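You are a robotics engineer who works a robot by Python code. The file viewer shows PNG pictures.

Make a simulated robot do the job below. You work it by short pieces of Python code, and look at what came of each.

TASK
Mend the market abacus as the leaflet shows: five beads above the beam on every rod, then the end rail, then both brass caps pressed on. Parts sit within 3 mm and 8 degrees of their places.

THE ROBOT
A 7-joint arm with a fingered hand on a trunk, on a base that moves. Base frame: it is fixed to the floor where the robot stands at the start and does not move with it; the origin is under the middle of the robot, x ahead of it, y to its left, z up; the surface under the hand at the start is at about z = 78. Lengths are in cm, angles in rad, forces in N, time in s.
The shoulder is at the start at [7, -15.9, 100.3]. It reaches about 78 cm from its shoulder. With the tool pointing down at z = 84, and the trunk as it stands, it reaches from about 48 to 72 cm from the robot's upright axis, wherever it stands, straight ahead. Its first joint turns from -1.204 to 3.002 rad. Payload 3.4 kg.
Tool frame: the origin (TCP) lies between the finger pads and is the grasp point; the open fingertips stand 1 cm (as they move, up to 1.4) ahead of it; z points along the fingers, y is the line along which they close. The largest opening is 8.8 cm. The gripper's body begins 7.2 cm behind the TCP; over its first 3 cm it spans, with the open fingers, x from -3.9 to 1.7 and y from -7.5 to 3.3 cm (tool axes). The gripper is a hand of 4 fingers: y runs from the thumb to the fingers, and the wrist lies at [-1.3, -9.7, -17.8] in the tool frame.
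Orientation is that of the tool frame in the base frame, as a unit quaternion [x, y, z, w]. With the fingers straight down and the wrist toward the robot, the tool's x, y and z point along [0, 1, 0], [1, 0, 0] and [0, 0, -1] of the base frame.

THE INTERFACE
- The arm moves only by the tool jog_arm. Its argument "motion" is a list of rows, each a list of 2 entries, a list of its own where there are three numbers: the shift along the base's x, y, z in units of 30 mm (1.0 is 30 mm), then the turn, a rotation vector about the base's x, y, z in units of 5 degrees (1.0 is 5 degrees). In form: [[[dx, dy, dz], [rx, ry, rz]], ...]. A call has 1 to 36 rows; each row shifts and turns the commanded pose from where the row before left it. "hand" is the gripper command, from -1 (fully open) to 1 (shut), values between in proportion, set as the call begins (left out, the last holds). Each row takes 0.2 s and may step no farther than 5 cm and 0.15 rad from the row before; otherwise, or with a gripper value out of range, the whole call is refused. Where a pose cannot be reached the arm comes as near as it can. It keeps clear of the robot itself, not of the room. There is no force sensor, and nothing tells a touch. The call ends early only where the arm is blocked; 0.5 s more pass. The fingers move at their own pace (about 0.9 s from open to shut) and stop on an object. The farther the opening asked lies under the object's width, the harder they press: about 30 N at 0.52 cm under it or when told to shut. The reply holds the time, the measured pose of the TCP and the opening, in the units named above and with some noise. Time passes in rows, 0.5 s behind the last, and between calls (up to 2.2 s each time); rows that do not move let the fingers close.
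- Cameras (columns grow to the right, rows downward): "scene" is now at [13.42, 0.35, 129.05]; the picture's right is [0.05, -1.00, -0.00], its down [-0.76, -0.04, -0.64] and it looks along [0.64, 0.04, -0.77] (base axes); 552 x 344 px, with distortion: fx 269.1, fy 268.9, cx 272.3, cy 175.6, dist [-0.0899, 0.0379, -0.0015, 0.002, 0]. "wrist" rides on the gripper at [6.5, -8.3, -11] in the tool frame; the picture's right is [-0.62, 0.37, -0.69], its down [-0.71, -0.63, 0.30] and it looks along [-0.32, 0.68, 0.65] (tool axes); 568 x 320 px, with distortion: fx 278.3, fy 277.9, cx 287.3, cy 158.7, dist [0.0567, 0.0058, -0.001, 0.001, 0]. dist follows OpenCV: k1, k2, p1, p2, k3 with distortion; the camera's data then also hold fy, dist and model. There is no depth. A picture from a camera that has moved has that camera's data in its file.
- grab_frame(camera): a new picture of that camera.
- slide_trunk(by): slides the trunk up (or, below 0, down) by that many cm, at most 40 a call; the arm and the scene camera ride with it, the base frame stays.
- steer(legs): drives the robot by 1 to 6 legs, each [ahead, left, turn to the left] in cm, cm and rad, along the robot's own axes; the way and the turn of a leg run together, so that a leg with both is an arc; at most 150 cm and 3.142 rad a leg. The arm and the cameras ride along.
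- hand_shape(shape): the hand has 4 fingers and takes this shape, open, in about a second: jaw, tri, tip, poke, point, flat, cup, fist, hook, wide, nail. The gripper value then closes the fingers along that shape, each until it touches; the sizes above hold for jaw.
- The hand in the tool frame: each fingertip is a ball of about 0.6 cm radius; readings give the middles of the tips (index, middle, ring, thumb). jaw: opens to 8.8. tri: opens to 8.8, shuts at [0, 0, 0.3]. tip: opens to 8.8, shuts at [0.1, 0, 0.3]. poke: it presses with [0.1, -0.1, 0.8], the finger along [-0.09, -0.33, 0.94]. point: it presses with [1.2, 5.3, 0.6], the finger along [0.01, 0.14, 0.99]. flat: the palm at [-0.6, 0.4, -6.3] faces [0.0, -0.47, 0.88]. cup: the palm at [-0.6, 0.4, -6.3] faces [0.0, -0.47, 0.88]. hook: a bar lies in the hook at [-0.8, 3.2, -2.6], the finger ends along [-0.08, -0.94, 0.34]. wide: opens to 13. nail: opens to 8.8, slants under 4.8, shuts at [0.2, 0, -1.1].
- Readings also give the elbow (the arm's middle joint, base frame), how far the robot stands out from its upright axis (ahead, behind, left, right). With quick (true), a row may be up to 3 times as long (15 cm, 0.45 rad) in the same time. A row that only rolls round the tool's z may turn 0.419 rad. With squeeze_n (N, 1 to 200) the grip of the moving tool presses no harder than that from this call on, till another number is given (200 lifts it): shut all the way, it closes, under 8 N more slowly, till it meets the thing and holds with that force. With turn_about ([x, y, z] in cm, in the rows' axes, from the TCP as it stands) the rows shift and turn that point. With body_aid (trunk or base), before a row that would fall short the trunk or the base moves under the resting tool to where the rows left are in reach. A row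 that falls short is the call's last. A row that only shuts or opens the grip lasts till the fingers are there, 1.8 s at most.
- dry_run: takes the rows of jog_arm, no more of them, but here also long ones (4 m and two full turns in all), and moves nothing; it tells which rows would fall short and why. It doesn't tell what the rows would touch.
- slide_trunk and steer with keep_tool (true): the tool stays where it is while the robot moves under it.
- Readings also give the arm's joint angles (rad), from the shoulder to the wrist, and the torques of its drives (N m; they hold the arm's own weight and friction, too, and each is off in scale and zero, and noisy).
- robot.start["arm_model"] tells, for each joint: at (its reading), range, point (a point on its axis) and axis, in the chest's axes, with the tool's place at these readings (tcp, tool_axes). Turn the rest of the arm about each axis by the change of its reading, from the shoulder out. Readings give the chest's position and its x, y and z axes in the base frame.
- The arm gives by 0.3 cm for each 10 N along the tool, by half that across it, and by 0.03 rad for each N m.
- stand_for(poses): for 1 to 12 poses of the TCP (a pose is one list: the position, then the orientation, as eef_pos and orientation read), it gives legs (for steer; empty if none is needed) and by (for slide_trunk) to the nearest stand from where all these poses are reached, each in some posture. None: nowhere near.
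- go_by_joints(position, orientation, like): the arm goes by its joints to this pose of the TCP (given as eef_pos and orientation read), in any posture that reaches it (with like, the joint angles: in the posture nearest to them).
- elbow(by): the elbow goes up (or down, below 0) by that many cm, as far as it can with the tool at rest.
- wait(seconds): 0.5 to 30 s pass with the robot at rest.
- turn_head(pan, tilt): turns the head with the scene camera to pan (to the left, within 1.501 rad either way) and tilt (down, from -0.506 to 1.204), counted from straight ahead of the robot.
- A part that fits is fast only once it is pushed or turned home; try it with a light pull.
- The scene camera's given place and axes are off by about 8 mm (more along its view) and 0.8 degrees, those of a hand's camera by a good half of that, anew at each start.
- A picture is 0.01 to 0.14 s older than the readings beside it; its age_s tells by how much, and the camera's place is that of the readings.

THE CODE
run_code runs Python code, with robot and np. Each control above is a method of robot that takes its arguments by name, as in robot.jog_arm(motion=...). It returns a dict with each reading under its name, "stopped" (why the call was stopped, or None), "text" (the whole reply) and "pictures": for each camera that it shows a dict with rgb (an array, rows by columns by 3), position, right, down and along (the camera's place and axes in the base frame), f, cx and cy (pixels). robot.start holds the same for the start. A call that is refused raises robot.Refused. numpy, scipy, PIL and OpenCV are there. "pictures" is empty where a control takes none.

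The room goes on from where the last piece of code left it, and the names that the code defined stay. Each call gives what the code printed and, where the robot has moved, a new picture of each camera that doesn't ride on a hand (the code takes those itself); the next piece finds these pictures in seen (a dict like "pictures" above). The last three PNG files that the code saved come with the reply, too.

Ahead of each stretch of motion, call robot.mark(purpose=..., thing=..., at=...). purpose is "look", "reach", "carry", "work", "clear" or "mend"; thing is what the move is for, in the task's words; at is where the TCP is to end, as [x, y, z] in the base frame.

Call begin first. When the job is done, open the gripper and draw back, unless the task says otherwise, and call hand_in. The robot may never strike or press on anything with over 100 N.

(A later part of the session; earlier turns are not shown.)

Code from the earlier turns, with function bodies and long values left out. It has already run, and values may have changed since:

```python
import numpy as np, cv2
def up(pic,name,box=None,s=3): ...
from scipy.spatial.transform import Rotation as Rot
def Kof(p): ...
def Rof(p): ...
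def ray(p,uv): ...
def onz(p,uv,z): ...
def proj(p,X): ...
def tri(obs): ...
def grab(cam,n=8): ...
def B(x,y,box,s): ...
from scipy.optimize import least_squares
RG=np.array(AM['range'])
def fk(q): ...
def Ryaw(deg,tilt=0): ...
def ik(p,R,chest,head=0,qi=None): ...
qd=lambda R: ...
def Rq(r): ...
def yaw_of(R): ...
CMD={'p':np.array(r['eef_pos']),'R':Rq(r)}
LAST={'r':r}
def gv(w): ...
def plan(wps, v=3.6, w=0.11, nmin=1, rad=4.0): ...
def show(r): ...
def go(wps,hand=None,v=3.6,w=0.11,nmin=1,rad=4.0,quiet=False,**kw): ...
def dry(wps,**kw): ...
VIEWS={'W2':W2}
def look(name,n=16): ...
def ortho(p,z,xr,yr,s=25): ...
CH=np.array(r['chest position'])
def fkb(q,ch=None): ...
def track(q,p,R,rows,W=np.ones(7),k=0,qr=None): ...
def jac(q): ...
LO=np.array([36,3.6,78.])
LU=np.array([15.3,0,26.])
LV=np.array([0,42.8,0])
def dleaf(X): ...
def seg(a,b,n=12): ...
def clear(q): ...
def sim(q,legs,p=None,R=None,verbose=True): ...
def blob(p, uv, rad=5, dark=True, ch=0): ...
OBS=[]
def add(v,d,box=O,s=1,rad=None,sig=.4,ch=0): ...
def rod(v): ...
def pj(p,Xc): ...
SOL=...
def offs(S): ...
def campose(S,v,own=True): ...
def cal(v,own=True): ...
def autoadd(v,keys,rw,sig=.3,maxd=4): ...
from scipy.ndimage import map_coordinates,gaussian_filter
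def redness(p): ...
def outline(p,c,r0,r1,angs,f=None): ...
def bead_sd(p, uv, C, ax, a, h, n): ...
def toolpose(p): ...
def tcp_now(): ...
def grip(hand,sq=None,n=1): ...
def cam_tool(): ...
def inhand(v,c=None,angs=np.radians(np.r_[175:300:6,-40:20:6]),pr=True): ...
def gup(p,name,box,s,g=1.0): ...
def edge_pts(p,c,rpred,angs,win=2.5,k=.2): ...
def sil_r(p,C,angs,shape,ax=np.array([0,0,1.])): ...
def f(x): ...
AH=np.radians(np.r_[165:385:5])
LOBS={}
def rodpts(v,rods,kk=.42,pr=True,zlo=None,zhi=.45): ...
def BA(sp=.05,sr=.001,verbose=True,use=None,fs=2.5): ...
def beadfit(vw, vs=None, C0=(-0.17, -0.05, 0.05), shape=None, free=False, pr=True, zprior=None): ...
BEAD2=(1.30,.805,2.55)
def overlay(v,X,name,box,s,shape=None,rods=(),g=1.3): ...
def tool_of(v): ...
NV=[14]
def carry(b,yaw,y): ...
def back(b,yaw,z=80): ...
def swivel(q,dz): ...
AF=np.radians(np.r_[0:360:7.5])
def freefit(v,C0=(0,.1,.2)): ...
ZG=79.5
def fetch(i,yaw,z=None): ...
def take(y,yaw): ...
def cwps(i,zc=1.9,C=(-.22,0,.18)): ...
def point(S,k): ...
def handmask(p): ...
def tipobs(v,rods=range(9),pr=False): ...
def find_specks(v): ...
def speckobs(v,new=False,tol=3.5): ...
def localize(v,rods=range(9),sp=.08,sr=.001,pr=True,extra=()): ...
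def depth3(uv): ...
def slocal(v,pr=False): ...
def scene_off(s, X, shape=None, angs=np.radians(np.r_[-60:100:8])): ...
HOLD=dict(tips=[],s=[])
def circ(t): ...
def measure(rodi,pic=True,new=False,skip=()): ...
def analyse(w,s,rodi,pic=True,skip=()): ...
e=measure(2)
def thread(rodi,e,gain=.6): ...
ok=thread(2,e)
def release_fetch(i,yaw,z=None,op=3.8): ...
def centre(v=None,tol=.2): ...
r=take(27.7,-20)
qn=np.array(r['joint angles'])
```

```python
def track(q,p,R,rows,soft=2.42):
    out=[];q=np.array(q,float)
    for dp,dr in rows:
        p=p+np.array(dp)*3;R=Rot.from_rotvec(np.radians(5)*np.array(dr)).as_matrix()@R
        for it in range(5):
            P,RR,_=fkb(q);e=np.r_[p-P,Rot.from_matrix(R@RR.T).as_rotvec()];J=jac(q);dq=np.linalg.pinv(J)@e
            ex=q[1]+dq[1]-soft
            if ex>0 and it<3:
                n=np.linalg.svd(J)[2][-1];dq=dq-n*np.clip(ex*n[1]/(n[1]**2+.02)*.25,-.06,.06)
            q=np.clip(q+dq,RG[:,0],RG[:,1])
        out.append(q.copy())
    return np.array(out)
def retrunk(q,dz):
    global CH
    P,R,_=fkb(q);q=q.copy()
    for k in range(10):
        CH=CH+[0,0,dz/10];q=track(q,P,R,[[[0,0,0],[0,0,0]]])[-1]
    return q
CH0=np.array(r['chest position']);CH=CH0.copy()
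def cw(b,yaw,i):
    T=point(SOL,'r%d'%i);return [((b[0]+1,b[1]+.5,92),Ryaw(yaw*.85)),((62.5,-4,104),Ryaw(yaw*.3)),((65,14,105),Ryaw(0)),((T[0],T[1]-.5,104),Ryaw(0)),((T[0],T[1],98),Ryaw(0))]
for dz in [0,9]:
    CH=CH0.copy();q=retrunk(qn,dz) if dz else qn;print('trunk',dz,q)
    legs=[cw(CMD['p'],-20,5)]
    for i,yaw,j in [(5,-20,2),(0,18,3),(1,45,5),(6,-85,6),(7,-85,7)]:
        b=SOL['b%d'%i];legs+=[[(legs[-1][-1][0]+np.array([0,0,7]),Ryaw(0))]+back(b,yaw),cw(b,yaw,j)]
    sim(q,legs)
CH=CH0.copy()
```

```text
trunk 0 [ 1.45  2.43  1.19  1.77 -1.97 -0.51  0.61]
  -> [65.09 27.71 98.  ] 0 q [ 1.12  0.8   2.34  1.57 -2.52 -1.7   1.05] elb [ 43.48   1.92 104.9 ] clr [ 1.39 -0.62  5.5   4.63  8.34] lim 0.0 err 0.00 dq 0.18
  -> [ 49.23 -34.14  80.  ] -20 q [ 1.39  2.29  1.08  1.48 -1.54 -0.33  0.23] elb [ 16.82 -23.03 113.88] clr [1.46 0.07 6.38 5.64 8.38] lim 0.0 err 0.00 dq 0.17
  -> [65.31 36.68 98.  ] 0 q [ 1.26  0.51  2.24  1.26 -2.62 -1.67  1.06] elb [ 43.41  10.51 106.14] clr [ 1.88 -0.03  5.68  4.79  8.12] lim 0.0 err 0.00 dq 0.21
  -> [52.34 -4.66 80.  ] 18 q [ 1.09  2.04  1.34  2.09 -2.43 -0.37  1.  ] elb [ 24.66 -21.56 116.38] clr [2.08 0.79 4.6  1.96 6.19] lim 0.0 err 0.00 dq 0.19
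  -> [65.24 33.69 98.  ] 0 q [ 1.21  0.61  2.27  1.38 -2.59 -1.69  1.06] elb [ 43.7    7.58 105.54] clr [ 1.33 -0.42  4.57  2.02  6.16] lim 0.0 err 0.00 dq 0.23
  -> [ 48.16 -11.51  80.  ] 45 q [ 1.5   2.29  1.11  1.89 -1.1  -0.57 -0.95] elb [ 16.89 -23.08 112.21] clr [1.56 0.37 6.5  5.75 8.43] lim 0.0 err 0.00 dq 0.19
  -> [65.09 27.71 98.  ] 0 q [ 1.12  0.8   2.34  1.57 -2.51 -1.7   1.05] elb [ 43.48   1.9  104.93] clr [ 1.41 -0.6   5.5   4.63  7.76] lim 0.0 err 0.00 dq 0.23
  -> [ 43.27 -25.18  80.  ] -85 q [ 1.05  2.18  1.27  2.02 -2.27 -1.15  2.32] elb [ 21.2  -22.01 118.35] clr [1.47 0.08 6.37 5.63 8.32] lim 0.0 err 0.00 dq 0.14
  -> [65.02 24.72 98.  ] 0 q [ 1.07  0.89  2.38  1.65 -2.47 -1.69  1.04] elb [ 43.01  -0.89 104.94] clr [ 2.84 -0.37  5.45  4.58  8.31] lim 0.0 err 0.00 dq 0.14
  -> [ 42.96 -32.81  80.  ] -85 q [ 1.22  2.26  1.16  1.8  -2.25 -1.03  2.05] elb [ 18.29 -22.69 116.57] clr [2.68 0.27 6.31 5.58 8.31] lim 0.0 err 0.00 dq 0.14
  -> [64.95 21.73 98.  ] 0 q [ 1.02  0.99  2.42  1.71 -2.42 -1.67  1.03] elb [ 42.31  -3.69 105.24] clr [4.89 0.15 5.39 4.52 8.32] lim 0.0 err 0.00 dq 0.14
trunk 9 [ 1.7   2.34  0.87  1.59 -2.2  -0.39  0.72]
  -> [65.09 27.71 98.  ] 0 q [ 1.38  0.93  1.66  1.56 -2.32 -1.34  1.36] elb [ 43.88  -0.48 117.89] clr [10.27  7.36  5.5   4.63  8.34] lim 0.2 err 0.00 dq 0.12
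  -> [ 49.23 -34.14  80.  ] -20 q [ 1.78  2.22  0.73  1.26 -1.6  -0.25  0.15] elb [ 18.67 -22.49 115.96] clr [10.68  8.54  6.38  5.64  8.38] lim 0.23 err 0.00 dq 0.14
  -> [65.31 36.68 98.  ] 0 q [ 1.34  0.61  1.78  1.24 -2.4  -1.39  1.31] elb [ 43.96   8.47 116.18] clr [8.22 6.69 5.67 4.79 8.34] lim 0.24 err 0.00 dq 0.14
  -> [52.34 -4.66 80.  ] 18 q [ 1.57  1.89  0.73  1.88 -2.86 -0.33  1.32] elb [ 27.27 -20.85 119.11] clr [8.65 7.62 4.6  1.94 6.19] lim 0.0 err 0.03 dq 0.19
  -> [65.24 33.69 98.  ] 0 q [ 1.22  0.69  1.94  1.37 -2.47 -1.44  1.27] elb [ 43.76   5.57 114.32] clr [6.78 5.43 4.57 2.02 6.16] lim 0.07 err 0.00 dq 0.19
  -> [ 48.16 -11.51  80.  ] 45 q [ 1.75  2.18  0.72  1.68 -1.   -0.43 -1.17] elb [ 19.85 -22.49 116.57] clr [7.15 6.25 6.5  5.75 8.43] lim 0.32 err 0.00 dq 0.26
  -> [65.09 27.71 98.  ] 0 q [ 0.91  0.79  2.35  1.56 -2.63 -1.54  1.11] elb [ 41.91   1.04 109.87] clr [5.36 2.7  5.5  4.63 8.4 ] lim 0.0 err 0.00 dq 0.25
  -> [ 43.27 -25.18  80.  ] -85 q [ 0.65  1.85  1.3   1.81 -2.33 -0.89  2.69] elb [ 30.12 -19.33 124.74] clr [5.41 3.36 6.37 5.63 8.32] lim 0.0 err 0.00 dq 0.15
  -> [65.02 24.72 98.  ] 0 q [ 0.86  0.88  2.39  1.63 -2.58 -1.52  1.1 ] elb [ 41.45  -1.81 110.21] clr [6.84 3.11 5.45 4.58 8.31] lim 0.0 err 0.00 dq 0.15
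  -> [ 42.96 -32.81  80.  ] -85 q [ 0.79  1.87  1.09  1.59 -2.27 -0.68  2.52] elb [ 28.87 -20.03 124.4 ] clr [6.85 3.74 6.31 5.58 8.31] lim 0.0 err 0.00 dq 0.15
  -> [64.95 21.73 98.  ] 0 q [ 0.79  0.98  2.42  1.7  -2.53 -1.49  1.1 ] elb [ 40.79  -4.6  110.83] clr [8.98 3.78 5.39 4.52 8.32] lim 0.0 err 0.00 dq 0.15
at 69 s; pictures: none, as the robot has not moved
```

```python
robot.mark(purpose='carry',thing='third bead to rod 5',at=(CMD['p']+[0,0,8]).tolist())
r=robot.slide_trunk(by=8);LAST['r']=r;CMD['p']=CMD['p']+[0,0,8];show(r)
CH=np.array(r['chest position']);print(CH)
def cwps(i,zc=1.9,C=(-.15,-.1,.15)):
    T=point(SOL,'r%d'%i);b=CMD['p'];yaw=yaw_of(CMD['R']);tg=T+[0,0,zc]-Ryaw(0)@np.array(C)
    return [((b[0]+1,b[1]+.5,93),Ryaw(yaw*.85)),((62.5,-4,104),Ryaw(yaw*.3)),((65,14,105),Ryaw(0)),((tg[0],tg[1]-.5,104),Ryaw(0)),(tg,Ryaw(0))]
qn=np.array(r['joint angles']);sim(qn,[cwps(5)+[((65,27.7,98),Ryaw(0))]])
S30=grab('scene');VIEWS['S30']=S30;up(S30,'a.png',(110,140,260,240),8)
```

```text
t 69.9 stop None pos [48.64, -28.47, 90.3] err [-0.14 -0.   -0.09] rot err [ 0.23 -0.12  0.21] w 1.63 
   q [1.44, 2.429, 1.192, 1.78, -1.965, -0.506, 0.611] elb [13.0, -22.37, 121.56] chz 120.11 
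   tq [-4.61, 1.79, 5.99, -0.03, 0.11, 0.28, -0.04] tips [[0.68, 1.06, 0.29], [-0.81, 0.93, 0.29], [-2.12, -0.41, -5.53], [-0.1, -2.04, 0.24]]
[  1.47  13.62 120.11]
  -> [65.  27.7 98. ] 0 q [ 1.33  0.93  1.76  1.57 -2.33 -1.39  1.32] elb [ 43.74  -0.55 116.19] clr [8.93 6.79 5.43 4.56 8.34] lim 0.15 err 0.00 dq 0.11
at 70 s; pictures: scene, a.png
```

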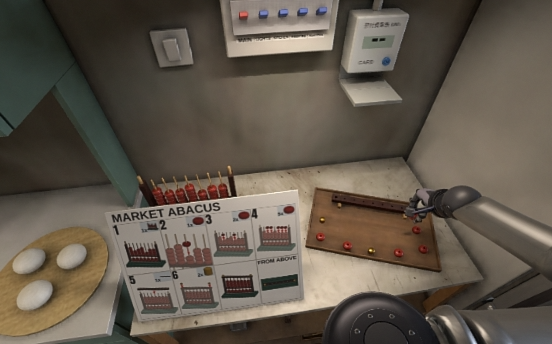

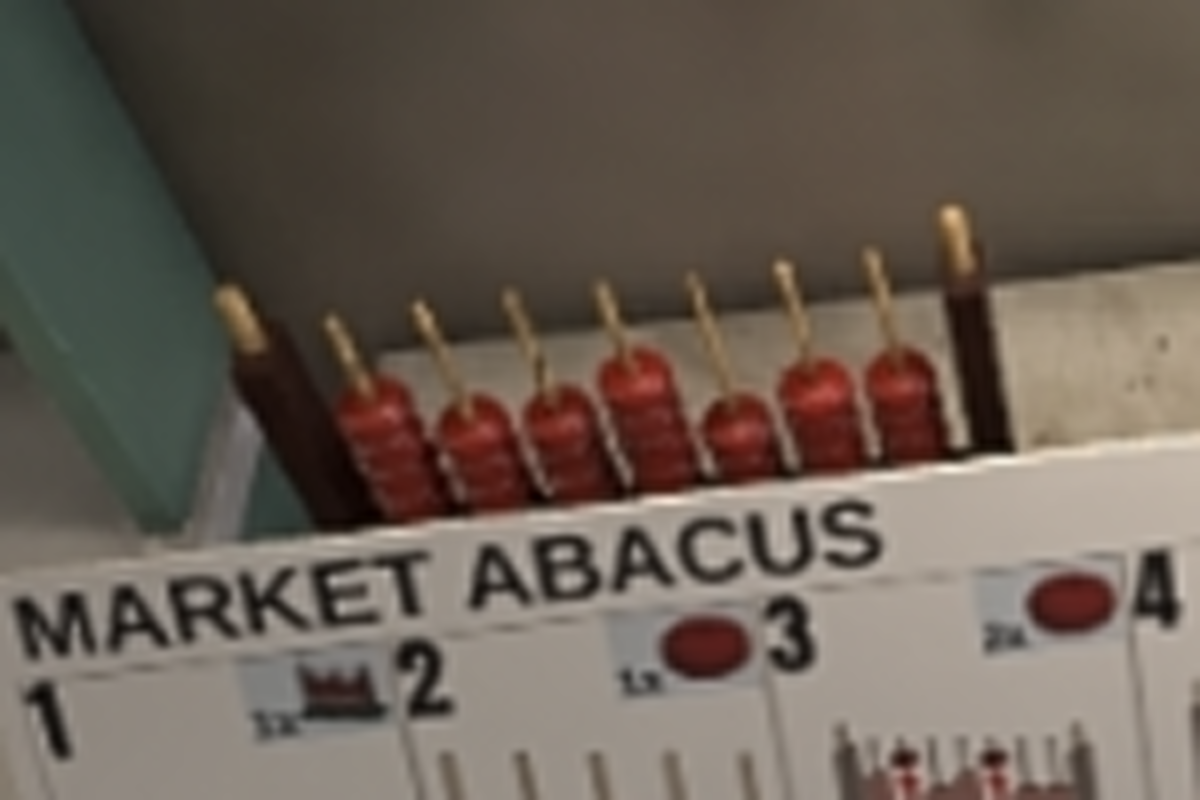

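```python
SOL['nS30']=np.zeros(6)
print(autoadd('S30',['b0','b1','b5','b6','b7'],.06,.35,2.5),autoadd('S30',['h%d'%i for i in range(8)],.06,.35,2.5))
add('S30',dict(r1=(332,321),r2=(421,307),r3=(511,295),r4=(602,287),r5=(692,276),r6=(783,265),r7=(872,254)),(110,140),8,None,1.0)
def loc_scene_ref(v):
    RT=np.array([point(SOL,'r%d'%i) for i in range(9)]);upv=np.r_[SOL['lean'],1]
    for it in range(3):
        rodpts(v,range(9),pr=False);L=LOBS[v];ob=[o for o in OBS if o[0]==v]
        ii=np.array([o[0] for o in L],int);dr=ray(VIEWS[v],np.array([o[1] for o in L]))@Rof(VIEWS[v]);sg=np.array([o[2] for o in L])
        X=np.array([point(SOL,o[1]) for o in ob]);U=np.array([o[2] for o in ob]);su=np.array([o[3] for o in ob])
        def f(x,raw=False):
            SOL['n'+v]=x;R,t=campose(SOL,v);n=np.cross(RT[ii]-t,upv);n/=np.linalg.norm(n,axis=1)[:,None];e=((dr@R.T)*n).sum(1)*VIEWS[v]['f'];e2=pj(VIEWS[v],(X-t)@R)-U
            return (e,e2) if raw else np.r_[e/sg,(e2/su[:,None]).ravel(),x/np.r_[[.15]*3,[.002]*3]]
        r_=least_squares(f,SOL['n'+v],loss='soft_l1',f_scale=2,x_scale=[1,1,1,.02,.02,.02]);e,e2=f(r_.x,True)
    print(r_.x*[1,1,1,100,100,100],{int(i):(int((ii==i).sum()),round(float(e[ii==i].mean()),2)) for i in np.unique(ii)},np.abs(e2).mean())
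loc_scene_ref('S30')
SREF='S30';g0=cv2.cvtColor(VIEWS[SREF]['rgb'],cv2.COLOR_RGB2GRAY);pr0=cal(SREF)
mk=np.zeros_like(g0);mk[208:322,108:270]=255;mk[215:335,0:104]=255;mk[166:203,135:240]=255;mk[26:70,148:196]=255;mk[0:58,220:340]=255;mk[5:108,340:412]=255;mk[235:272,395:442]=255
F0=cv2.goodFeaturesToTrack(g0,250,.02,5,mask=mk)
def depth3(uv):
    d=ray(pr0,uv)[0];o=pr0['position'];u,v=uv
    if v<120: t=(79-o[0])/d[0]
    elif v<204 and u<241: t=(65.1-o[0])/d[0]
    elif 106<u<305: n=np.cross(LU,LV);t=((LO-o)@n)/(d@n)
    else: t=(80-o[2])/d[2]
    return o+t*d
X0=np.array([depth3(u) for u in F0[:,0]])
cc=circ(r['fingertips'])
r=go(cwps(5,2.0,(cc[0],cc[1],.1)),rad=8)
print('clear',clear(np.array(r['joint angles'])))
def beadfit(vw,vs=None,C0=None,shape=None,pr=True):
    shape=shape or BEAD2;ct=cam_tool();tt,Rt=tool_of(vw);Z=np.array([0,0,1.])
    C=np.r_[circ(VIEWS[vw]['r']['fingertips']),.1] if C0 is None else np.array(C0,float)
    for it in range(4):
        c,rr=sil_r(ct,C,AH,shape);pts,gs=edge_pts(VIEWS[vw],c,rr,AH,win=[5,3,2,2][it]);pts=pts[gs>5]
        r_=least_squares(lambda x:bead_sd(ct,pts,x,Z,*shape)/.02,C,loss='soft_l1' if it<2 else 'cauchy');C=r_.x
    if pr or len(pts)<36: print(vw,'tool',C,'px',proj(ct,C)[0],'res',np.abs(r_.fun).mean().round(2),len(pts))
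    return C,Rt@C+tt
e=measure(5,new=True)
```

```text
{'b0': ([320.3, 235.2], [0.3, 0.8]), 'b1': ([347.5, 244.0], [0.6, 0.9]), 'b5': ([417.5, 228.6], [0.9, 1.2]), 'b6': ([398.9, 251.5], [0.5, 1.2]), 'b7': ([424.0, 247.5], [0.8, 0.9])} {'h0': ([335.6, 196.5], [0.2, 0.8]), 'h1': ([344.4, 198.1], [0.4, 0.9]), 'h2': ([353.6, 199.5], [0.3, 0.8]), 'h3': ([363.1, 201.0], [0.4, 0.8]), 'h4': ([372.4, 202.7], [0.2, 1.0]), 'h5': ([382.0, 204.0], [0.3, 0.8]), 'h6': ([391.4, 205.8], [0.1, 1.0]), 'h7': ([401.4, 207.5], [0.5, 1.2])}
[ 0.16  0.1  -0.05 -0.13 -0.17  0.07] {2: (10, -0.21), 3: (4, 0.03), 5: (15, -0.15), 6: (6, 0.15), 7: (6, 0.15)} 0.22513078498094147
t 75.1 stop None pos [65.56, 27.68, 101.17] err [0.03 0.03 0.01] rot err [-0.24 -0.08 -0.08] w 1.37 
   q [1.407, 0.942, 1.758, 1.574, -2.288, -1.433, 1.288] elb [43.98, -0.21, 117.55] chz 120.33 
   tq [11.42, 1.56, 5.79, 0.88, -0.31, 0.06, 0.03] tips [[0.71, 1.01, 0.31], [-0.81, 0.93, 0.29], [-2.08, -0.37, -5.49], [-0.1, -2.01, 0.27]]
clear [10.05  8.96  7.59  7.13  9.36]
W26 n [-0.06 -0.01 -0.01  0.09  0.17  0.15] sd [0.01 0.01 0.02] {2: (16, 0.06), 3: (14, 0.01), 4: (8, -0.09), 5: (24, -0.27), 6: (2, 1.17)} {'r2': 0.1, 'r3': 0.1, 'r4': 0.1, 'k0': 0.1, 'k1': 0.1, 'k6': 0.2, 'k2': 0.2, 'k3': 0.2}
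   depth size 14.28 tips 14.58 scene 14.59 -> 14.51 C [ 0.14 -0.38  0.32] px [260.95 214.21] BEAD-ROD [-0.05 -0.09  1.81]
at 75 s; pictures: scene, a.png, b.png
```

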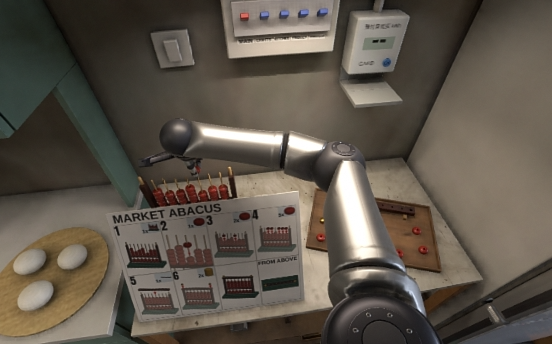

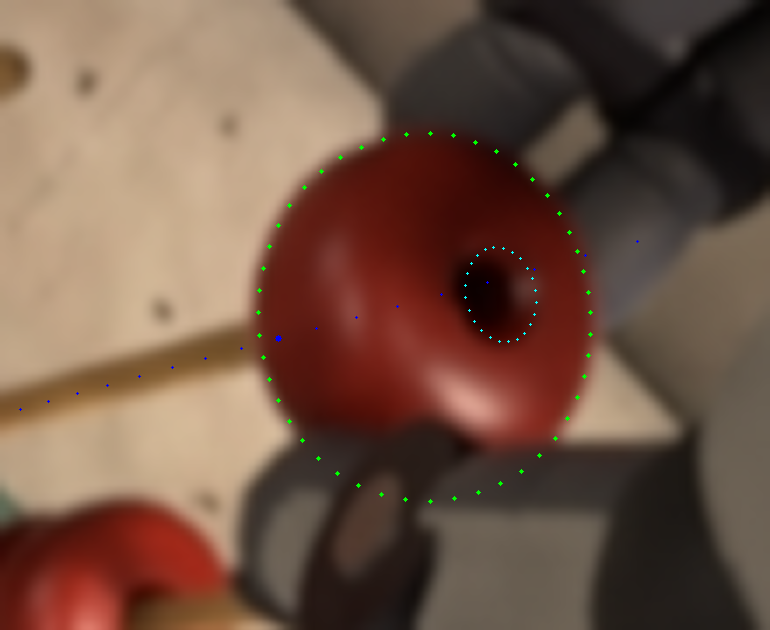

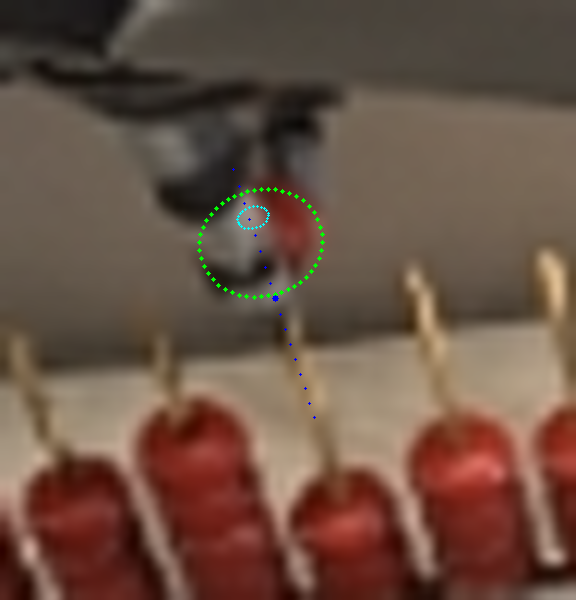

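```python
ct=cam_tool()
for w in ['W11','W13','W15','W19','W20','W22','W25','W26']:
    C,_=beadfit(w,pr=False);uv=proj(ct,C-[0,0,.635])[0];h=blob(VIEWS[w],uv,7.5)
    c,rr=sil_r(ct,C,AH,BEAD2);pts,gs=edge_pts(VIEWS[w],c,rr,AH,win=2)
    print(w,C,'L %.2f'%np.linalg.norm(C-ct['position']),'hole-pred',h-uv,'res',np.round((np.linalg.norm(pts-c,axis=1)-rr)[::4],1),'circ',circ(VIEWS[w]['r']['fingertips']))
gup(VIEWS['S26'],'a.png',(178,150,214,186),24,1.6)
gup(VIEWS['W26'],'b.png',(225,175,305,255),11,1.8)
gup(VIEWS['W22'],'c.png',(232,175,312,255),11,1.8)
```

```text
W11 [-0.36  0.15  0.41] L 15.06 hole-pred [ 0.08 -0.7 ] res [ 0.2 -0.1 -0.   0.  -1.  -0.1 -0.   0.3 -0.1  0.  -0.1] circ [-0.37 -0.02]
W13 [-0.22 -0.05  0.12] L 14.68 hole-pred [-0.34 -1.19] res [-0.4  0.1  0.   0.  -0.6  0.1  0.2 -0.1 -0.1  0.2  0.1] circ [-0.28 -0.  ]
W15 [-0.26  0.03  0.24] L 14.82 hole-pred [-0.09 -0.53] res [-0.2  0.1  0.1 -0.1 -0.7 -0.   0.   0.4 -0.2  0.  -0.2] circ [-0.18  0.02]
W19 [-0.24  0.04  0.42] L 14.96 hole-pred [0.29 0.18] res [ 0.2  0.2 -0.1 -0.1 -0.8  0.1  0.   0.3  0.2 -0.  -0.1] circ [-0.09 -0.21]
W20 [-0.18 -0.1   0.24] L 14.73 hole-pred [0.32 0.3 ] res [ 0.1  0.3  0.1 -0.1 -0.2  0.1 -0.2  0.1  0.1  0.2 -0.2] circ [-0.1  -0.16]
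W22 [-0.24 -0.1   0.23] L 14.74 hole-pred [ 0.27 -0.03] res [-0.4  0.3  0.1 -0.  -0.1 -0.2 -0.   0.4  0.2 -0.  -0.2] circ [-0.1  -0.15]
W25 [ 0.08 -0.25  0.39] L 14.65 hole-pred [ 0.16 -0.65] res [ 0.2  0.   0.1 -0.1 -0.2 -0.2  0.6  0.5  0.3  0.  -0.2] circ [ 0.06 -0.43]
W26 [ 0.24 -0.49  0.14] L 14.28 hole-pred [-0.69 -0.68] res [ 0.1  0.3  0.1  0.  -0.4 -0.3  0.1  0.3  0.2  0.  -0.2] circ [ 0.02 -0.42]
at 75 s; pictures: a.png, b.png, c.png
```

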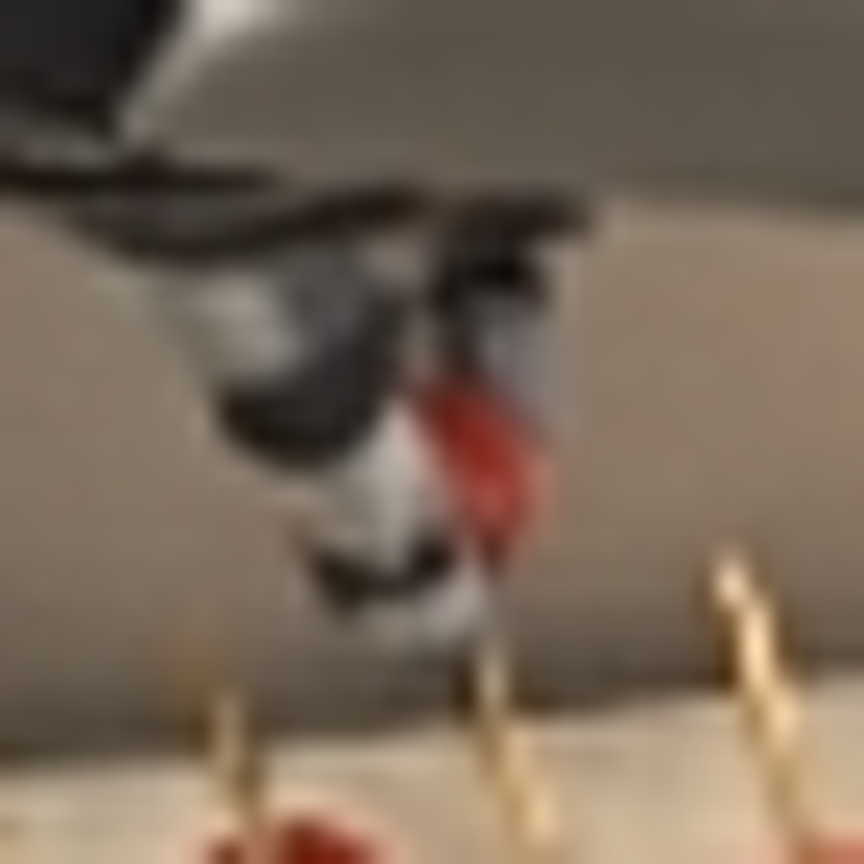

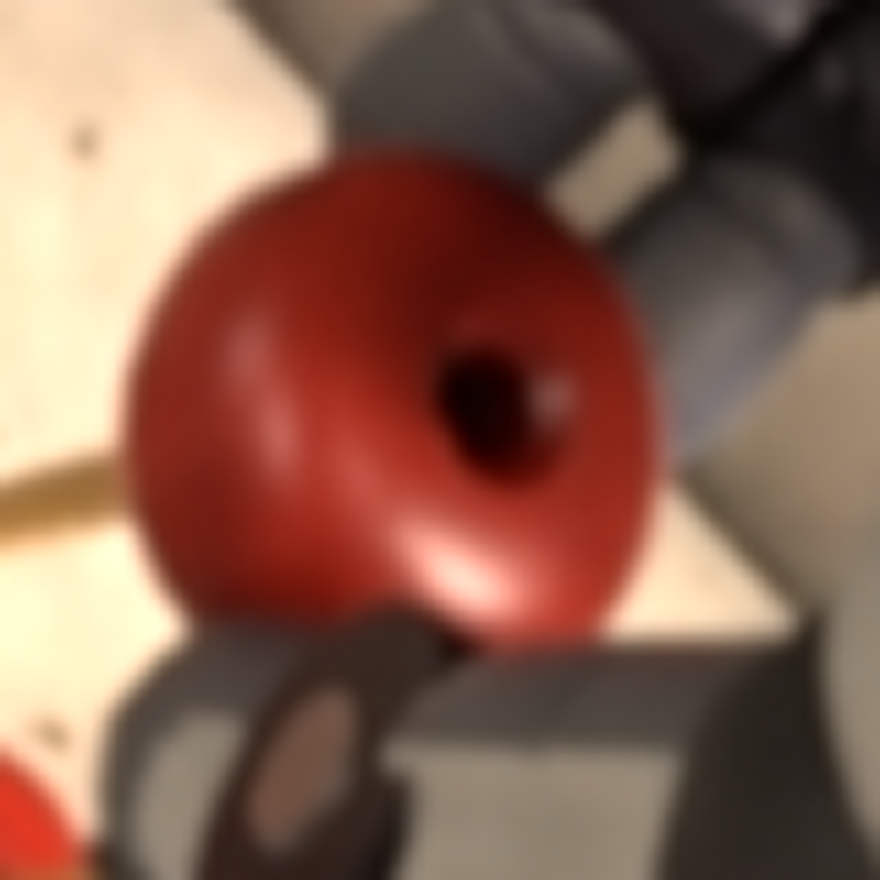

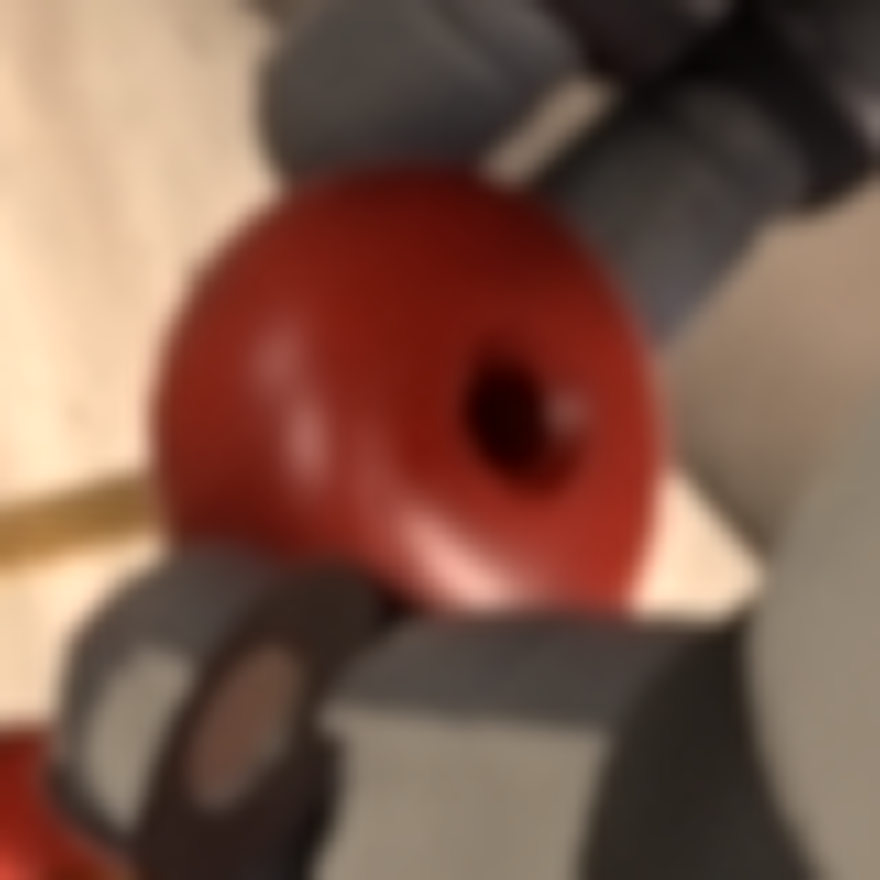

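```python
def scene_off(s,X,shape=None,angs=np.radians(np.r_[-25:40:7])):
    shape=shape or BEAD2;p=cal(s);d=X-p['position'];l=np.array([-d[1],d[0],0]);l/=np.linalg.norm(l);Z=np.array([0,0,1.])
    im=VIEWS[s]['rgbf'];f=im[...,0]-1.15*im[...,1];c,rr=sil_r(p,X,angs,shape);pts=[]
    for a,q in zip(angs,rr):
        t=np.arange(q-3.5,q+3.5,.05);xy=c+t[:,None]*[np.cos(a),np.sin(a)];m=map_coordinates(f,[xy[:,1],xy[:,0]],order=1)
        i=np.argmax(m);bg=m[-15:].mean()
        if m[i]-bg<30: continue
        j=i+np.argmax(m[i:]<bg+.4*(m[i]-bg));pts.append(xy[j])
    if len(pts)<4: return np.array([np.nan,0]),l,0,0
    pts=np.array(pts);r_=least_squares(lambda x:bead_sd(p,pts,X+x[0]*l,Z,*shape)/.04,[0.],loss='soft_l1')
    return np.array([r_.x[0],0]),l,len(pts)+8,np.median(np.abs(r_.fun))*.04
o=ct['position']
for k,Lt in [(13,14.77),(14,14.77),(15,14.77),(16,14.77),(17,14.77),(20,14.57),(21,14.57),(22,14.57),(23,14.57),(26,14.3),(26,14.5)]:
    w='W%d'%k;C,_=beadfit(w,pr=False);t,R=tool_of(w);d=(C-o)/np.linalg.norm(C-o);X=t+R@(o+Lt*d);x,l,n,res=scene_off('S%d'%k,X)
    print(k,Lt,'lateral %.2f'%x[0],n-8,round(res,3),'-> L %.2f'%(Lt+x[0]/((R@d)@l)))
```

```text
13 14.77 lateral -0.10 10 0.042 -> L 14.96
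14 14.77 lateral -0.18 10 0.072 -> L 15.11
15 14.77 lateral -0.13 10 0.065 -> L 15.01
16 14.77 lateral -0.14 10 0.066 -> L 15.03
17 14.77 lateral -0.10 10 0.056 -> L 14.95
20 14.57 lateral -0.06 10 0.047 -> L 14.67
21 14.57 lateral -0.10 10 0.075 -> L 14.74
22 14.57 lateral -0.09 10 0.069 -> L 14.72
23 14.57 lateral -0.01 10 0.043 -> L 14.58
26 14.3 lateral -0.09 7 0.011 -> L 14.48
26 14.5 lateral 0.02 7 0.024 -> L 14.45
at 75 s; pictures: none, as the robot has not moved
```

```python
def analyse(w,s,rodi,pic=True,skip=()):
    localize(w,[j for j in range(9) if j not in skip]);slocal(s)
    T=point(SOL,'r%d'%rodi);Cw,Xw=beadfit(w,pr=False);t,R=tool_of(w);o=cam_tool()['position'];L=np.linalg.norm(Cw-o);d=(Cw-o)/L
    HOLD['tips'].append(VIEWS[w]['r']['fingertips']);cc=circ(np.mean(HOLD['tips'],0))+[-.03,-.01]
    Lc=L+((cc-Cw[:2])@d[:2])/(d[:2]@d[:2])
    x,l,n,res=scene_off(s,Xw);Ls=L+(x[0]+.1)/((R@d)@l) if n>=12 else np.nan
    HOLD['s'].append((L,Ls));A=np.array(HOLD['s']);Lm=A[:,0].mean();Lsm=np.nanmean(A[:,1]) if np.isfinite(A[:,1]).any() else (Lc+Lm)/2
    Lf=np.average([Lm,Lc,Lsm],weights=[1/.13**2,1/.18**2,1/.11**2]);C=o+d*Lf;Xb=t+R@C
    print('   depth size %.2f tips %.2f scene %.2f -> %.2f'%(L,Lc,Ls,Lf),'C',C,'px',proj(cam_tool(),C)[0],'BEAD-ROD',Xb-T)
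    if pic:
        overlay(w,Xb,'a.png',(200,170,310,260),7,rods=[rodi])
        u=proj(cal(s),T)[0].astype(int);overlay(s,Xb,'b.png',(u[0]-22,u[1]-24,u[0]+26,u[1]+26),12,rods=[rodi])
    HOLD['px']=proj(cam_tool(),C)[0]
    return Xb-T
HOLD.update(tips=[],s=[]);e=analyse('W26','S26',5,False)
r=go([(CMD['p']-e+[0,0,1.12],Ryaw(0))],v=.6)
e=measure(5)
```

```text
W26 n [-0.06 -0.01 -0.01  0.08  0.17  0.15] sd [0.01 0.01 0.02] {2: (16, 0.06), 3: (14, 0.01), 4: (8, -0.09), 5: (24, -0.27), 6: (2, 1.18)} {'r2': 0.1, 'r3': 0.0, 'r4': 0.1, 'k0': 0.1, 'k1': 0.1, 'k6': 0.2, 'k2': 0.2, 'k3': 0.2}
   depth size 14.28 tips 14.58 scene 14.29 -> 14.34 C [ 0.21 -0.46  0.19] px [260.95 214.21] BEAD-ROD [-0.14 -0.02  1.94]
t 76.0 stop None pos [65.52, 27.71, 100.48] err [-0.15  0.04  0.14] rot err [-0.32  0.   -0.08] w 1.37 
   q [1.398, 0.939, 1.747, 1.569, -2.295, -1.417, 1.297] elb [43.92, -0.34, 117.32] chz 120.33 
   tq [10.82, 0.73, 5.81, 0.48, -0.32, 0.21, -0.03] tips [[0.76, 1.03, 0.32], [-0.81, 0.93, 0.29], [-2.08, -0.37, -5.49], [-0.1, -2.01, 0.27]]
W27 n [ 0.02 -0.04  0.02  0.05  0.   -0.  ] sd [0.01 0.01 0.02] {2: (16, -0.04), 3: (15, 0.03), 4: (8, 0.04), 5: (21, -0.07)} {'r2': 0.1, 'r3': 0.1, 'r4': 0.1, 'k0': 0.1, 'k1': 0.1, 'k6': 0.0, 'k2': 0.1, 'k3': 0.1}
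   depth size 14.30 tips 14.56 scene 14.32 -> 14.34 C [ 0.21 -0.45  0.19] px [261.06 214.05] BEAD-ROD [-0.09  0.02  1.19]
at 76 s; pictures: scene, a.png, b.png
```

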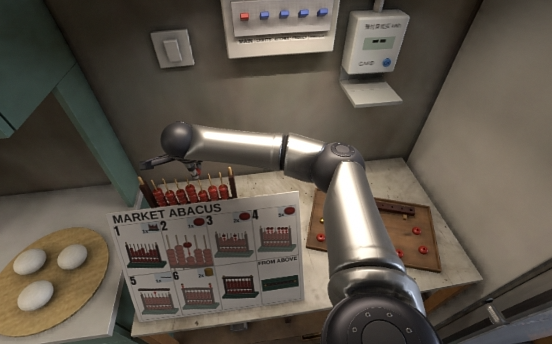

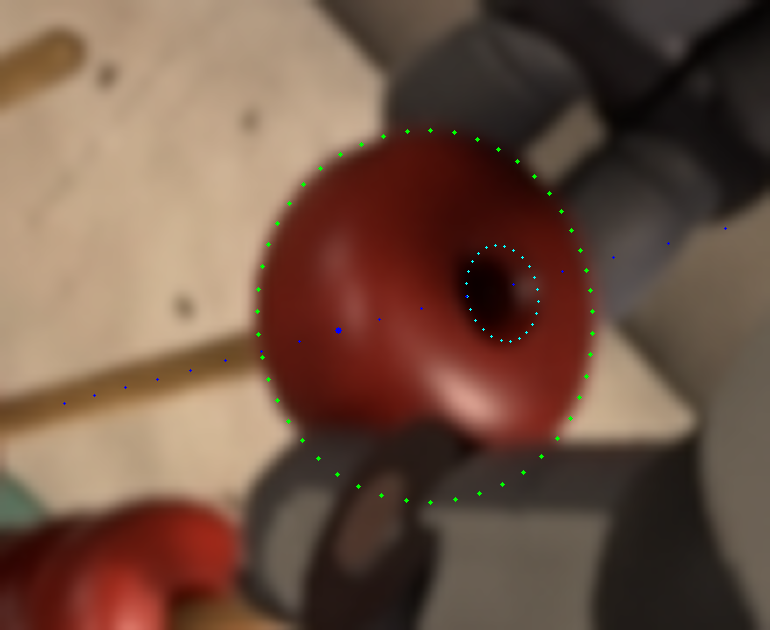

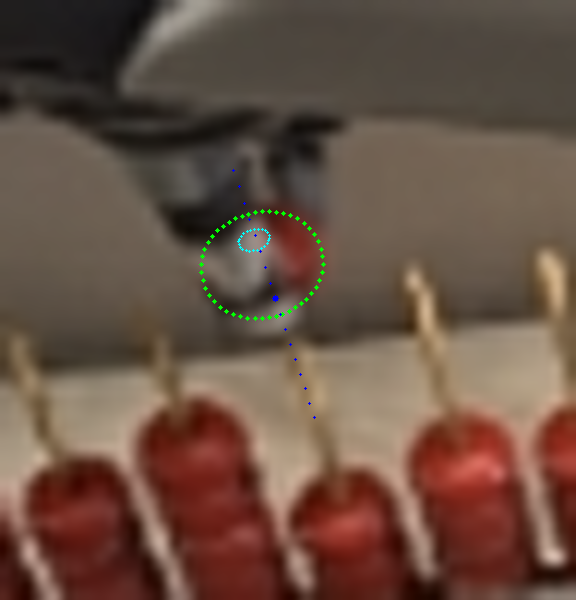

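```python
ok=thread(5,e,gain=.8);print(ok)
```

```text
t 77.4 stop None pos [65.57, 27.61, 99.53] err [-0.17 -0.05  0.03] rot err [-0.24 -0.08 -0.08] w 1.32 
   q [1.384, 0.939, 1.735, 1.567, -2.306, -1.398, 1.309] elb [43.9, -0.28, 117.26] chz 120.33 
   tq [10.53, 0.64, 5.77, 1.11, 0.06, 0.16, -0.01] tips [[0.76, 1.03, 0.32], [-0.81, 0.93, 0.29], [-2.08, -0.37, -5.49], [-0.16, -1.93, 0.26]]
W28 n [-0.07 -0.04 -0.03  0.01 -0.02 -0.01] sd [0.01 0.01 0.02] {1: (4, 0.02), 2: (17, -0.05), 3: (16, 0.05), 4: (8, 0.01), 5: (16, -0.03)} {'r2': 0.3, 'r3': 0.2, 'r4': 0.1, 'k0': 0.2, 'k1': 0.1, 'k6': 0.0, 'k2': 0.1, 'k3': 0.1}
   depth size 14.27 tips 14.54 scene 14.30 -> 14.34 C [ 0.2  -0.44  0.17] px [261.59 213.87] BEAD-ROD [-0.04 -0.04  0.24]
shift px 0.6
t 78.7 stop None pos [65.65, 27.64, 98.11] err [-0.12 -0.05  0.1 ] rot err [-0.24 -0.08 -0.08] w 1.33 
   q [1.367, 0.934, 1.716, 1.553, -2.32, -1.367, 1.325] elb [43.88, -0.26, 116.85] chz 120.33 
   tq [10.87, 0.51, 6.03, 0.89, -0.12, 0.32, 0.0] tips [[0.63, 1.0, 0.37], [-0.65, 0.89, 0.26], [-2.08, -0.37, -5.49], [-0.12, -1.93, 0.37]]
W29 n [-0.06 -0.03 -0.01  0.05 -0.02  0.02] sd [0.01 0.01 0.02] {2: (18, 0.02), 3: (16, 0.0), 4: (8, 0.03)} {'r2': 0.2, 'r3': 0.1, 'r4': 0.1, 'k1': 0.3, 'k6': 0.1, 'k2': 0.1, 'k3': 0.1}
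   depth size 14.35 tips 14.55 scene 14.21 -> 14.33 C [ 0.23 -0.44  0.18] px [260.98 213.66] BEAD-ROD [ 0.05  0.02 -1.22]
shift px 0.4
True
at 79 s; pictures: scene, a.png, b.png
```

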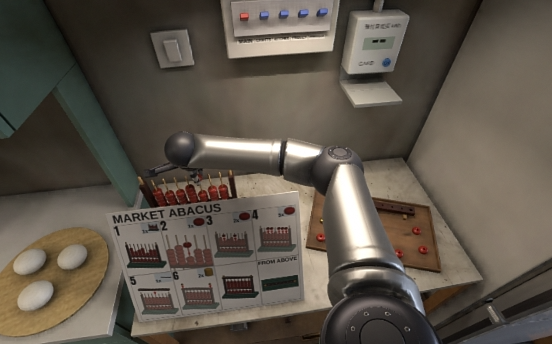

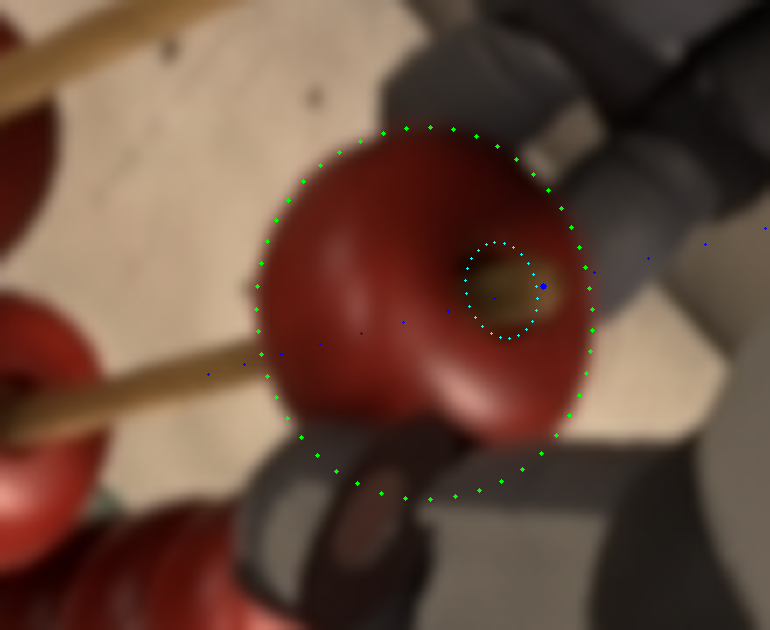

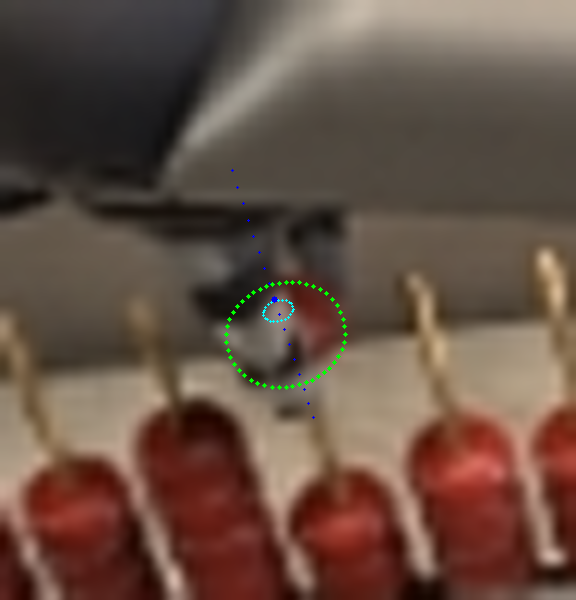

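```python
def freefit(v,X):
    t,R=tool_of(v);ct=cam_tool();C=R.T@(np.array(X)-t)
    for it in range(3):
        c,rr=sil_r(ct,C,AF,BEAD2);pts,gs=edge_pts(VIEWS[v],c,rr,AF,win=[6,3,2][it]);pts=pts[gs>5]
        C=least_squares(lambda x:np.r_[bead_sd(ct,pts,x,np.array([0,0,1.]),*BEAD2)/.02,(x[2]-C[2])/.1],C,loss='soft_l1').x
    h=blob(VIEWS[v],proj(ct,C-[0,0,.635])[0],7.5);H=onz(cal(v),h,SOL['bz'][0])[0]
    print(v,'bead by hole',H,'map',X,'tcp',t);return H
def release_fetch(i,yaw,op=3.8,dxy=(0,0),via=None):
    robot.mark(purpose='clear',thing='bead on its rod',at=(CMD['p']+[0,0,6]).tolist())
    r=grip(gv(3.8));p=CMD['p']
    b=SOL['b%d'%i]+dxy
    wps=[((p[0],p[1],101.5),Ryaw(0)),((p[0],p[1]-2,105),Ryaw(0))]+(via or back(b,yaw,81.6)[:-1])+[((b[0],b[1],86),Ryaw(yaw)),((b[0],b[1],81.6),Ryaw(yaw))]
    sim(np.array(LAST['r']['joint angles']),[wps])
    robot.mark(purpose='reach',thing='next bead',at=[b[0],b[1],ZG])
    r=go(wps,rad=8,hand=gv(op));NV[0]+=1;v='W%d'%NV[0];look(v,16);H=freefit(v,np.r_[SOL['b%d'%i],SOL['bz']-.635]);up(VIEWS[v],'a.png',None,2);return H,v
def descend_take(H,v,y):
    t,R=tool_of(v);d=np.r_[H[:2],79.6]-R@np.array([.05,.05,0])-t
    r=go([(CMD['p']+[d[0],d[1],-.8],CMD['R']),(CMD['p']+d,CMD['R'])],v=.9,rad=.3)
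    print('tcp',tcp_now()[0])
    return take(y,0)
H,v=release_fetch(5,-20)
```

```text
t 80.0 stop None pos [65.65, 27.69, 98.09] err [-0.12  0.    0.08] rot err [-0.24 -0.08 -0.08] w 3.76 
   q [1.367, 0.934, 1.717, 1.553, -2.32, -1.367, 1.325] elb [43.88, -0.26, 116.85] chz 120.33 
   tq [11.12, 1.53, 5.96, 0.64, -0.29, 0.12, -0.01] tips [[0.69, 2.44, 0.42], [-0.71, 2.51, 0.27], [-2.16, -0.54, -4.81], [-0.01, -2.55, 0.4]]
  -> [ 49.23 -34.14  81.6 ] -20 q [ 1.69  2.26  0.85  1.34 -1.64 -0.31  0.2 ] elb [ 17.54 -22.74 116.29] clr [9.59 8.01 6.91 6.09 8.37] lim 0.21 err 0.00 dq 0.12
t 86.4 stop None pos [49.33, -34.11, 81.44] err [ 0.1   0.03 -0.16] rot err [-0.07  0.09  0.21] w 3.82 
   q [1.689, 2.255, 0.85, 1.337, -1.648, -0.302, 0.202] elb [17.71, -22.58, 116.73] chz 120.26 
   tq [-3.55, -1.77, 4.45, -0.98, 0.03, 0.49, 0.01] tips [[0.69, 2.44, 0.42], [-0.71, 2.51, 0.27], [-2.03, -0.64, -4.71], [-0.01, -2.55, 0.4]]
W30 bead by hole [ 49.15 -34.16  80.23] map [ 49.23 -34.14  79.6 ] tcp [ 49.17 -34.29  81.4 ]
at 86 s; pictures: scene, a.png
```

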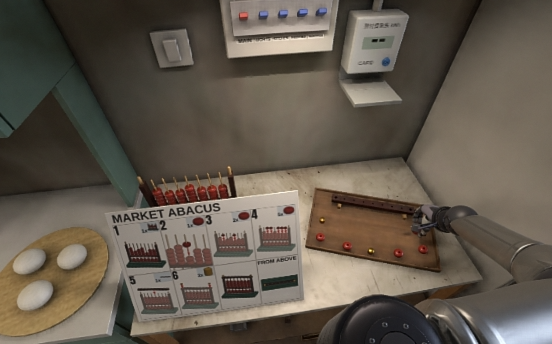

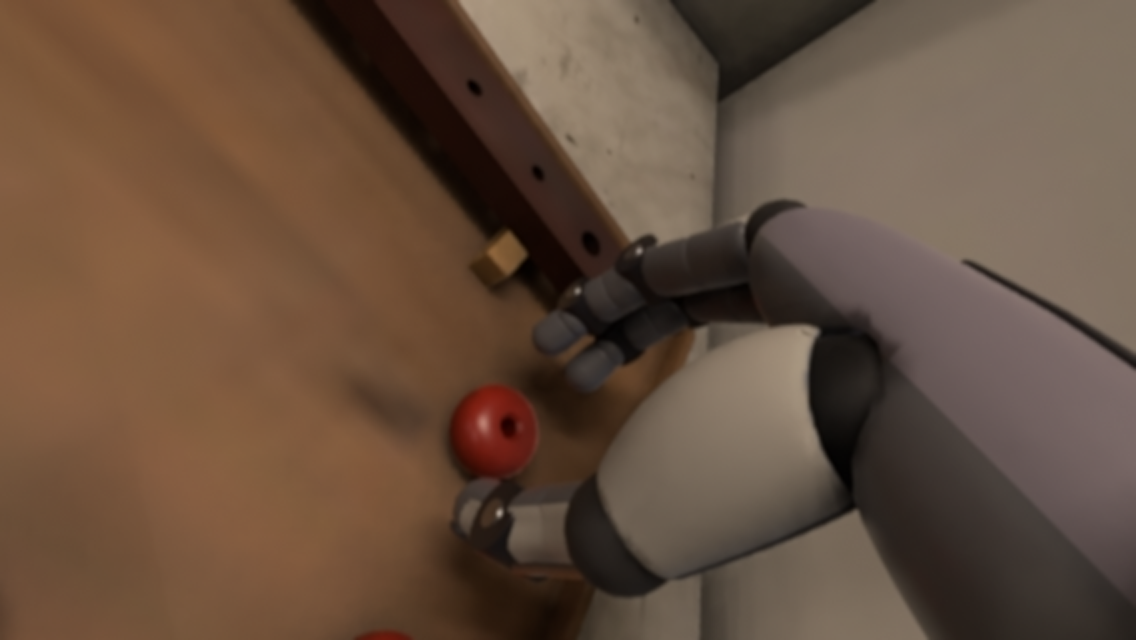

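```python
def carry_align(i):
    r=LAST['r'];assert r['width']>1.1
    C,_=beadfit('W%d'%NV[0],pr=False);o=cam_tool()['position'];C=C-.3*(C-o)/np.linalg.norm(C-o)
    wps=cwps(i,2.0,C);sim(np.array(r['joint angles']),[wps])
    r=go(wps,rad=8);print('clear',clear(np.array(r['joint angles'])))
    e=measure(i,new=True,pic=False)
    r=go([(CMD['p']-e+[0,0,1.12],Ryaw(0))],v=.6)
    return measure(i)
r=descend_take(H,v,36.7);up(VIEWS['W%d'%NV[0]],'c.png',(180,110,380,310),3)
e=carry_align(2)
```

```text
t 87.5 stop None pos [49.03, -33.79, 79.77] err [-0.11  0.25 -0.03] rot err [-0.16  0.03  0.21] w 3.82 
   q [1.733, 2.241, 0.778, 1.306, -1.646, -0.264, 0.201] elb [17.74, -22.32, 115.64] chz 120.26 
   tq [-3.41, -2.32, 4.51, -0.84, 0.06, 0.49, 0.03] tips [[0.69, 2.44, 0.42], [-0.71, 2.51, 0.27], [-2.03, -0.64, -4.71], [-0.01, -2.55, 0.4]]
tcp [ 49.05 -34.05  79.79]
t 89.3 stop None pos [49.02, -33.79, 79.75] err [-0.12  0.25 -0.05] rot err [-0.16  0.03  0.21] w 1.56 
   q [1.733, 2.241, 0.778, 1.304, -1.646, -0.264, 0.201] elb [17.74, -22.32, 115.64] chz 120.26 
   tq [-3.99, -1.86, 4.76, -0.55, 0.1, 0.38, -0.02] tips [[0.77, 1.15, 0.42], [-0.68, 1.48, 0.32], [-2.15, -0.56, -5.15], [-0.05, -1.71, 0.27]]
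t 90.7 stop None pos [48.99, -33.99, 82.92] err [-0.25  0.05  0.12] rot err [-0.16  0.03  0.21] w 1.55 
   q [1.649, 2.279, 0.902, 1.382, -1.676, -0.325, 0.23] elb [16.98, -22.41, 117.28] chz 120.46 
   tq [-4.52, -0.33, 5.33, -0.29, 0.04, 0.34, 0.04] tips [[0.77, 1.15, 0.42], [-0.75, 1.4, 0.29], [-2.17, -0.44, -5.48], [0.05, -1.76, 0.32]]
W31 tool [-0.28  0.13  0.69] px [265.68 213.29] res 0.82 43
  -> [ 65.33  36.83 101.53] 0 q [ 1.4   0.6   1.84  1.26 -2.37 -1.48  1.26] elb [ 44.14   8.69 116.59] clr [8.48 8.2  7.88 7.48 8.43] lim 0.21 err 0.00 dq 0.12
t 97.3 stop None pos [65.35, 36.93, 101.47] err [ 0.02  0.1  -0.06] rot err [-0.    0.16  0.  ] w 1.65 
   q [1.422, 0.614, 1.791, 1.274, -2.346, -1.475, 1.283] elb [44.27, 8.71, 117.02] chz 119.97 
   tq [12.89, 1.1, 5.3, 1.08, -0.23, 0.07, 0.01] tips [[0.86, 1.03, 0.36], [-0.78, 1.38, 0.24], [-2.17, -0.44, -5.48], [-0.06, -1.64, 0.23]]
clear [8.91 8.66 7.69 7.39 9.24]
W32 n [ 0.05 -0.06 -0.08  0.02  0.02  0.05] sd [0.02 0.01 0.04] {0: (3, -0.01), 1: (8, 0.01), 2: (18, -0.04), 5: (11, 0.06)} {'r1': 0.1, 'k2': 0.1}
   depth size 14.87 tips 14.87 scene 14.52 -> 14.70 C [-0.18 -0.17  0.26] px [267.37 215.12] BEAD-ROD [-0.27 -0.06  2.09]
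t 98.2 stop None pos [65.41, 36.9, 100.59] err [-0.2   0.01  0.03] rot err [-0.    0.16 -0.16] w 1.65 
   q [1.414, 0.609, 1.78, 1.258, -2.351, -1.454, 1.288] elb [44.16, 8.52, 116.91] chz 119.97 
   tq [12.8, 0.66, 5.19, 0.75, -0.3, 0.21, -0.02] tips [[0.86, 1.03, 0.36], [-0.78, 1.38, 0.24], [-2.17, -0.44, -5.48], [-0.06, -1.64, 0.23]]
W33 n [-0.08 -0.01 -0.04 -0.    0.06 -0.04] sd [0.02 0.01 0.03] {0: (3, -0.02), 1: (8, 0.03), 2: (13, -0.01), 5: (12, -0.01)} {'r1': 0.0, 'k2': 0.1}
   depth size 14.83 tips 14.87 scene 14.47 -> 14.68 C [-0.18 -0.19  0.25] px [267.41 215.24] BEAD-ROD [-0.08 -0.02  1.21]
at 98 s; pictures: scene, c.png, a.png, b.png
```

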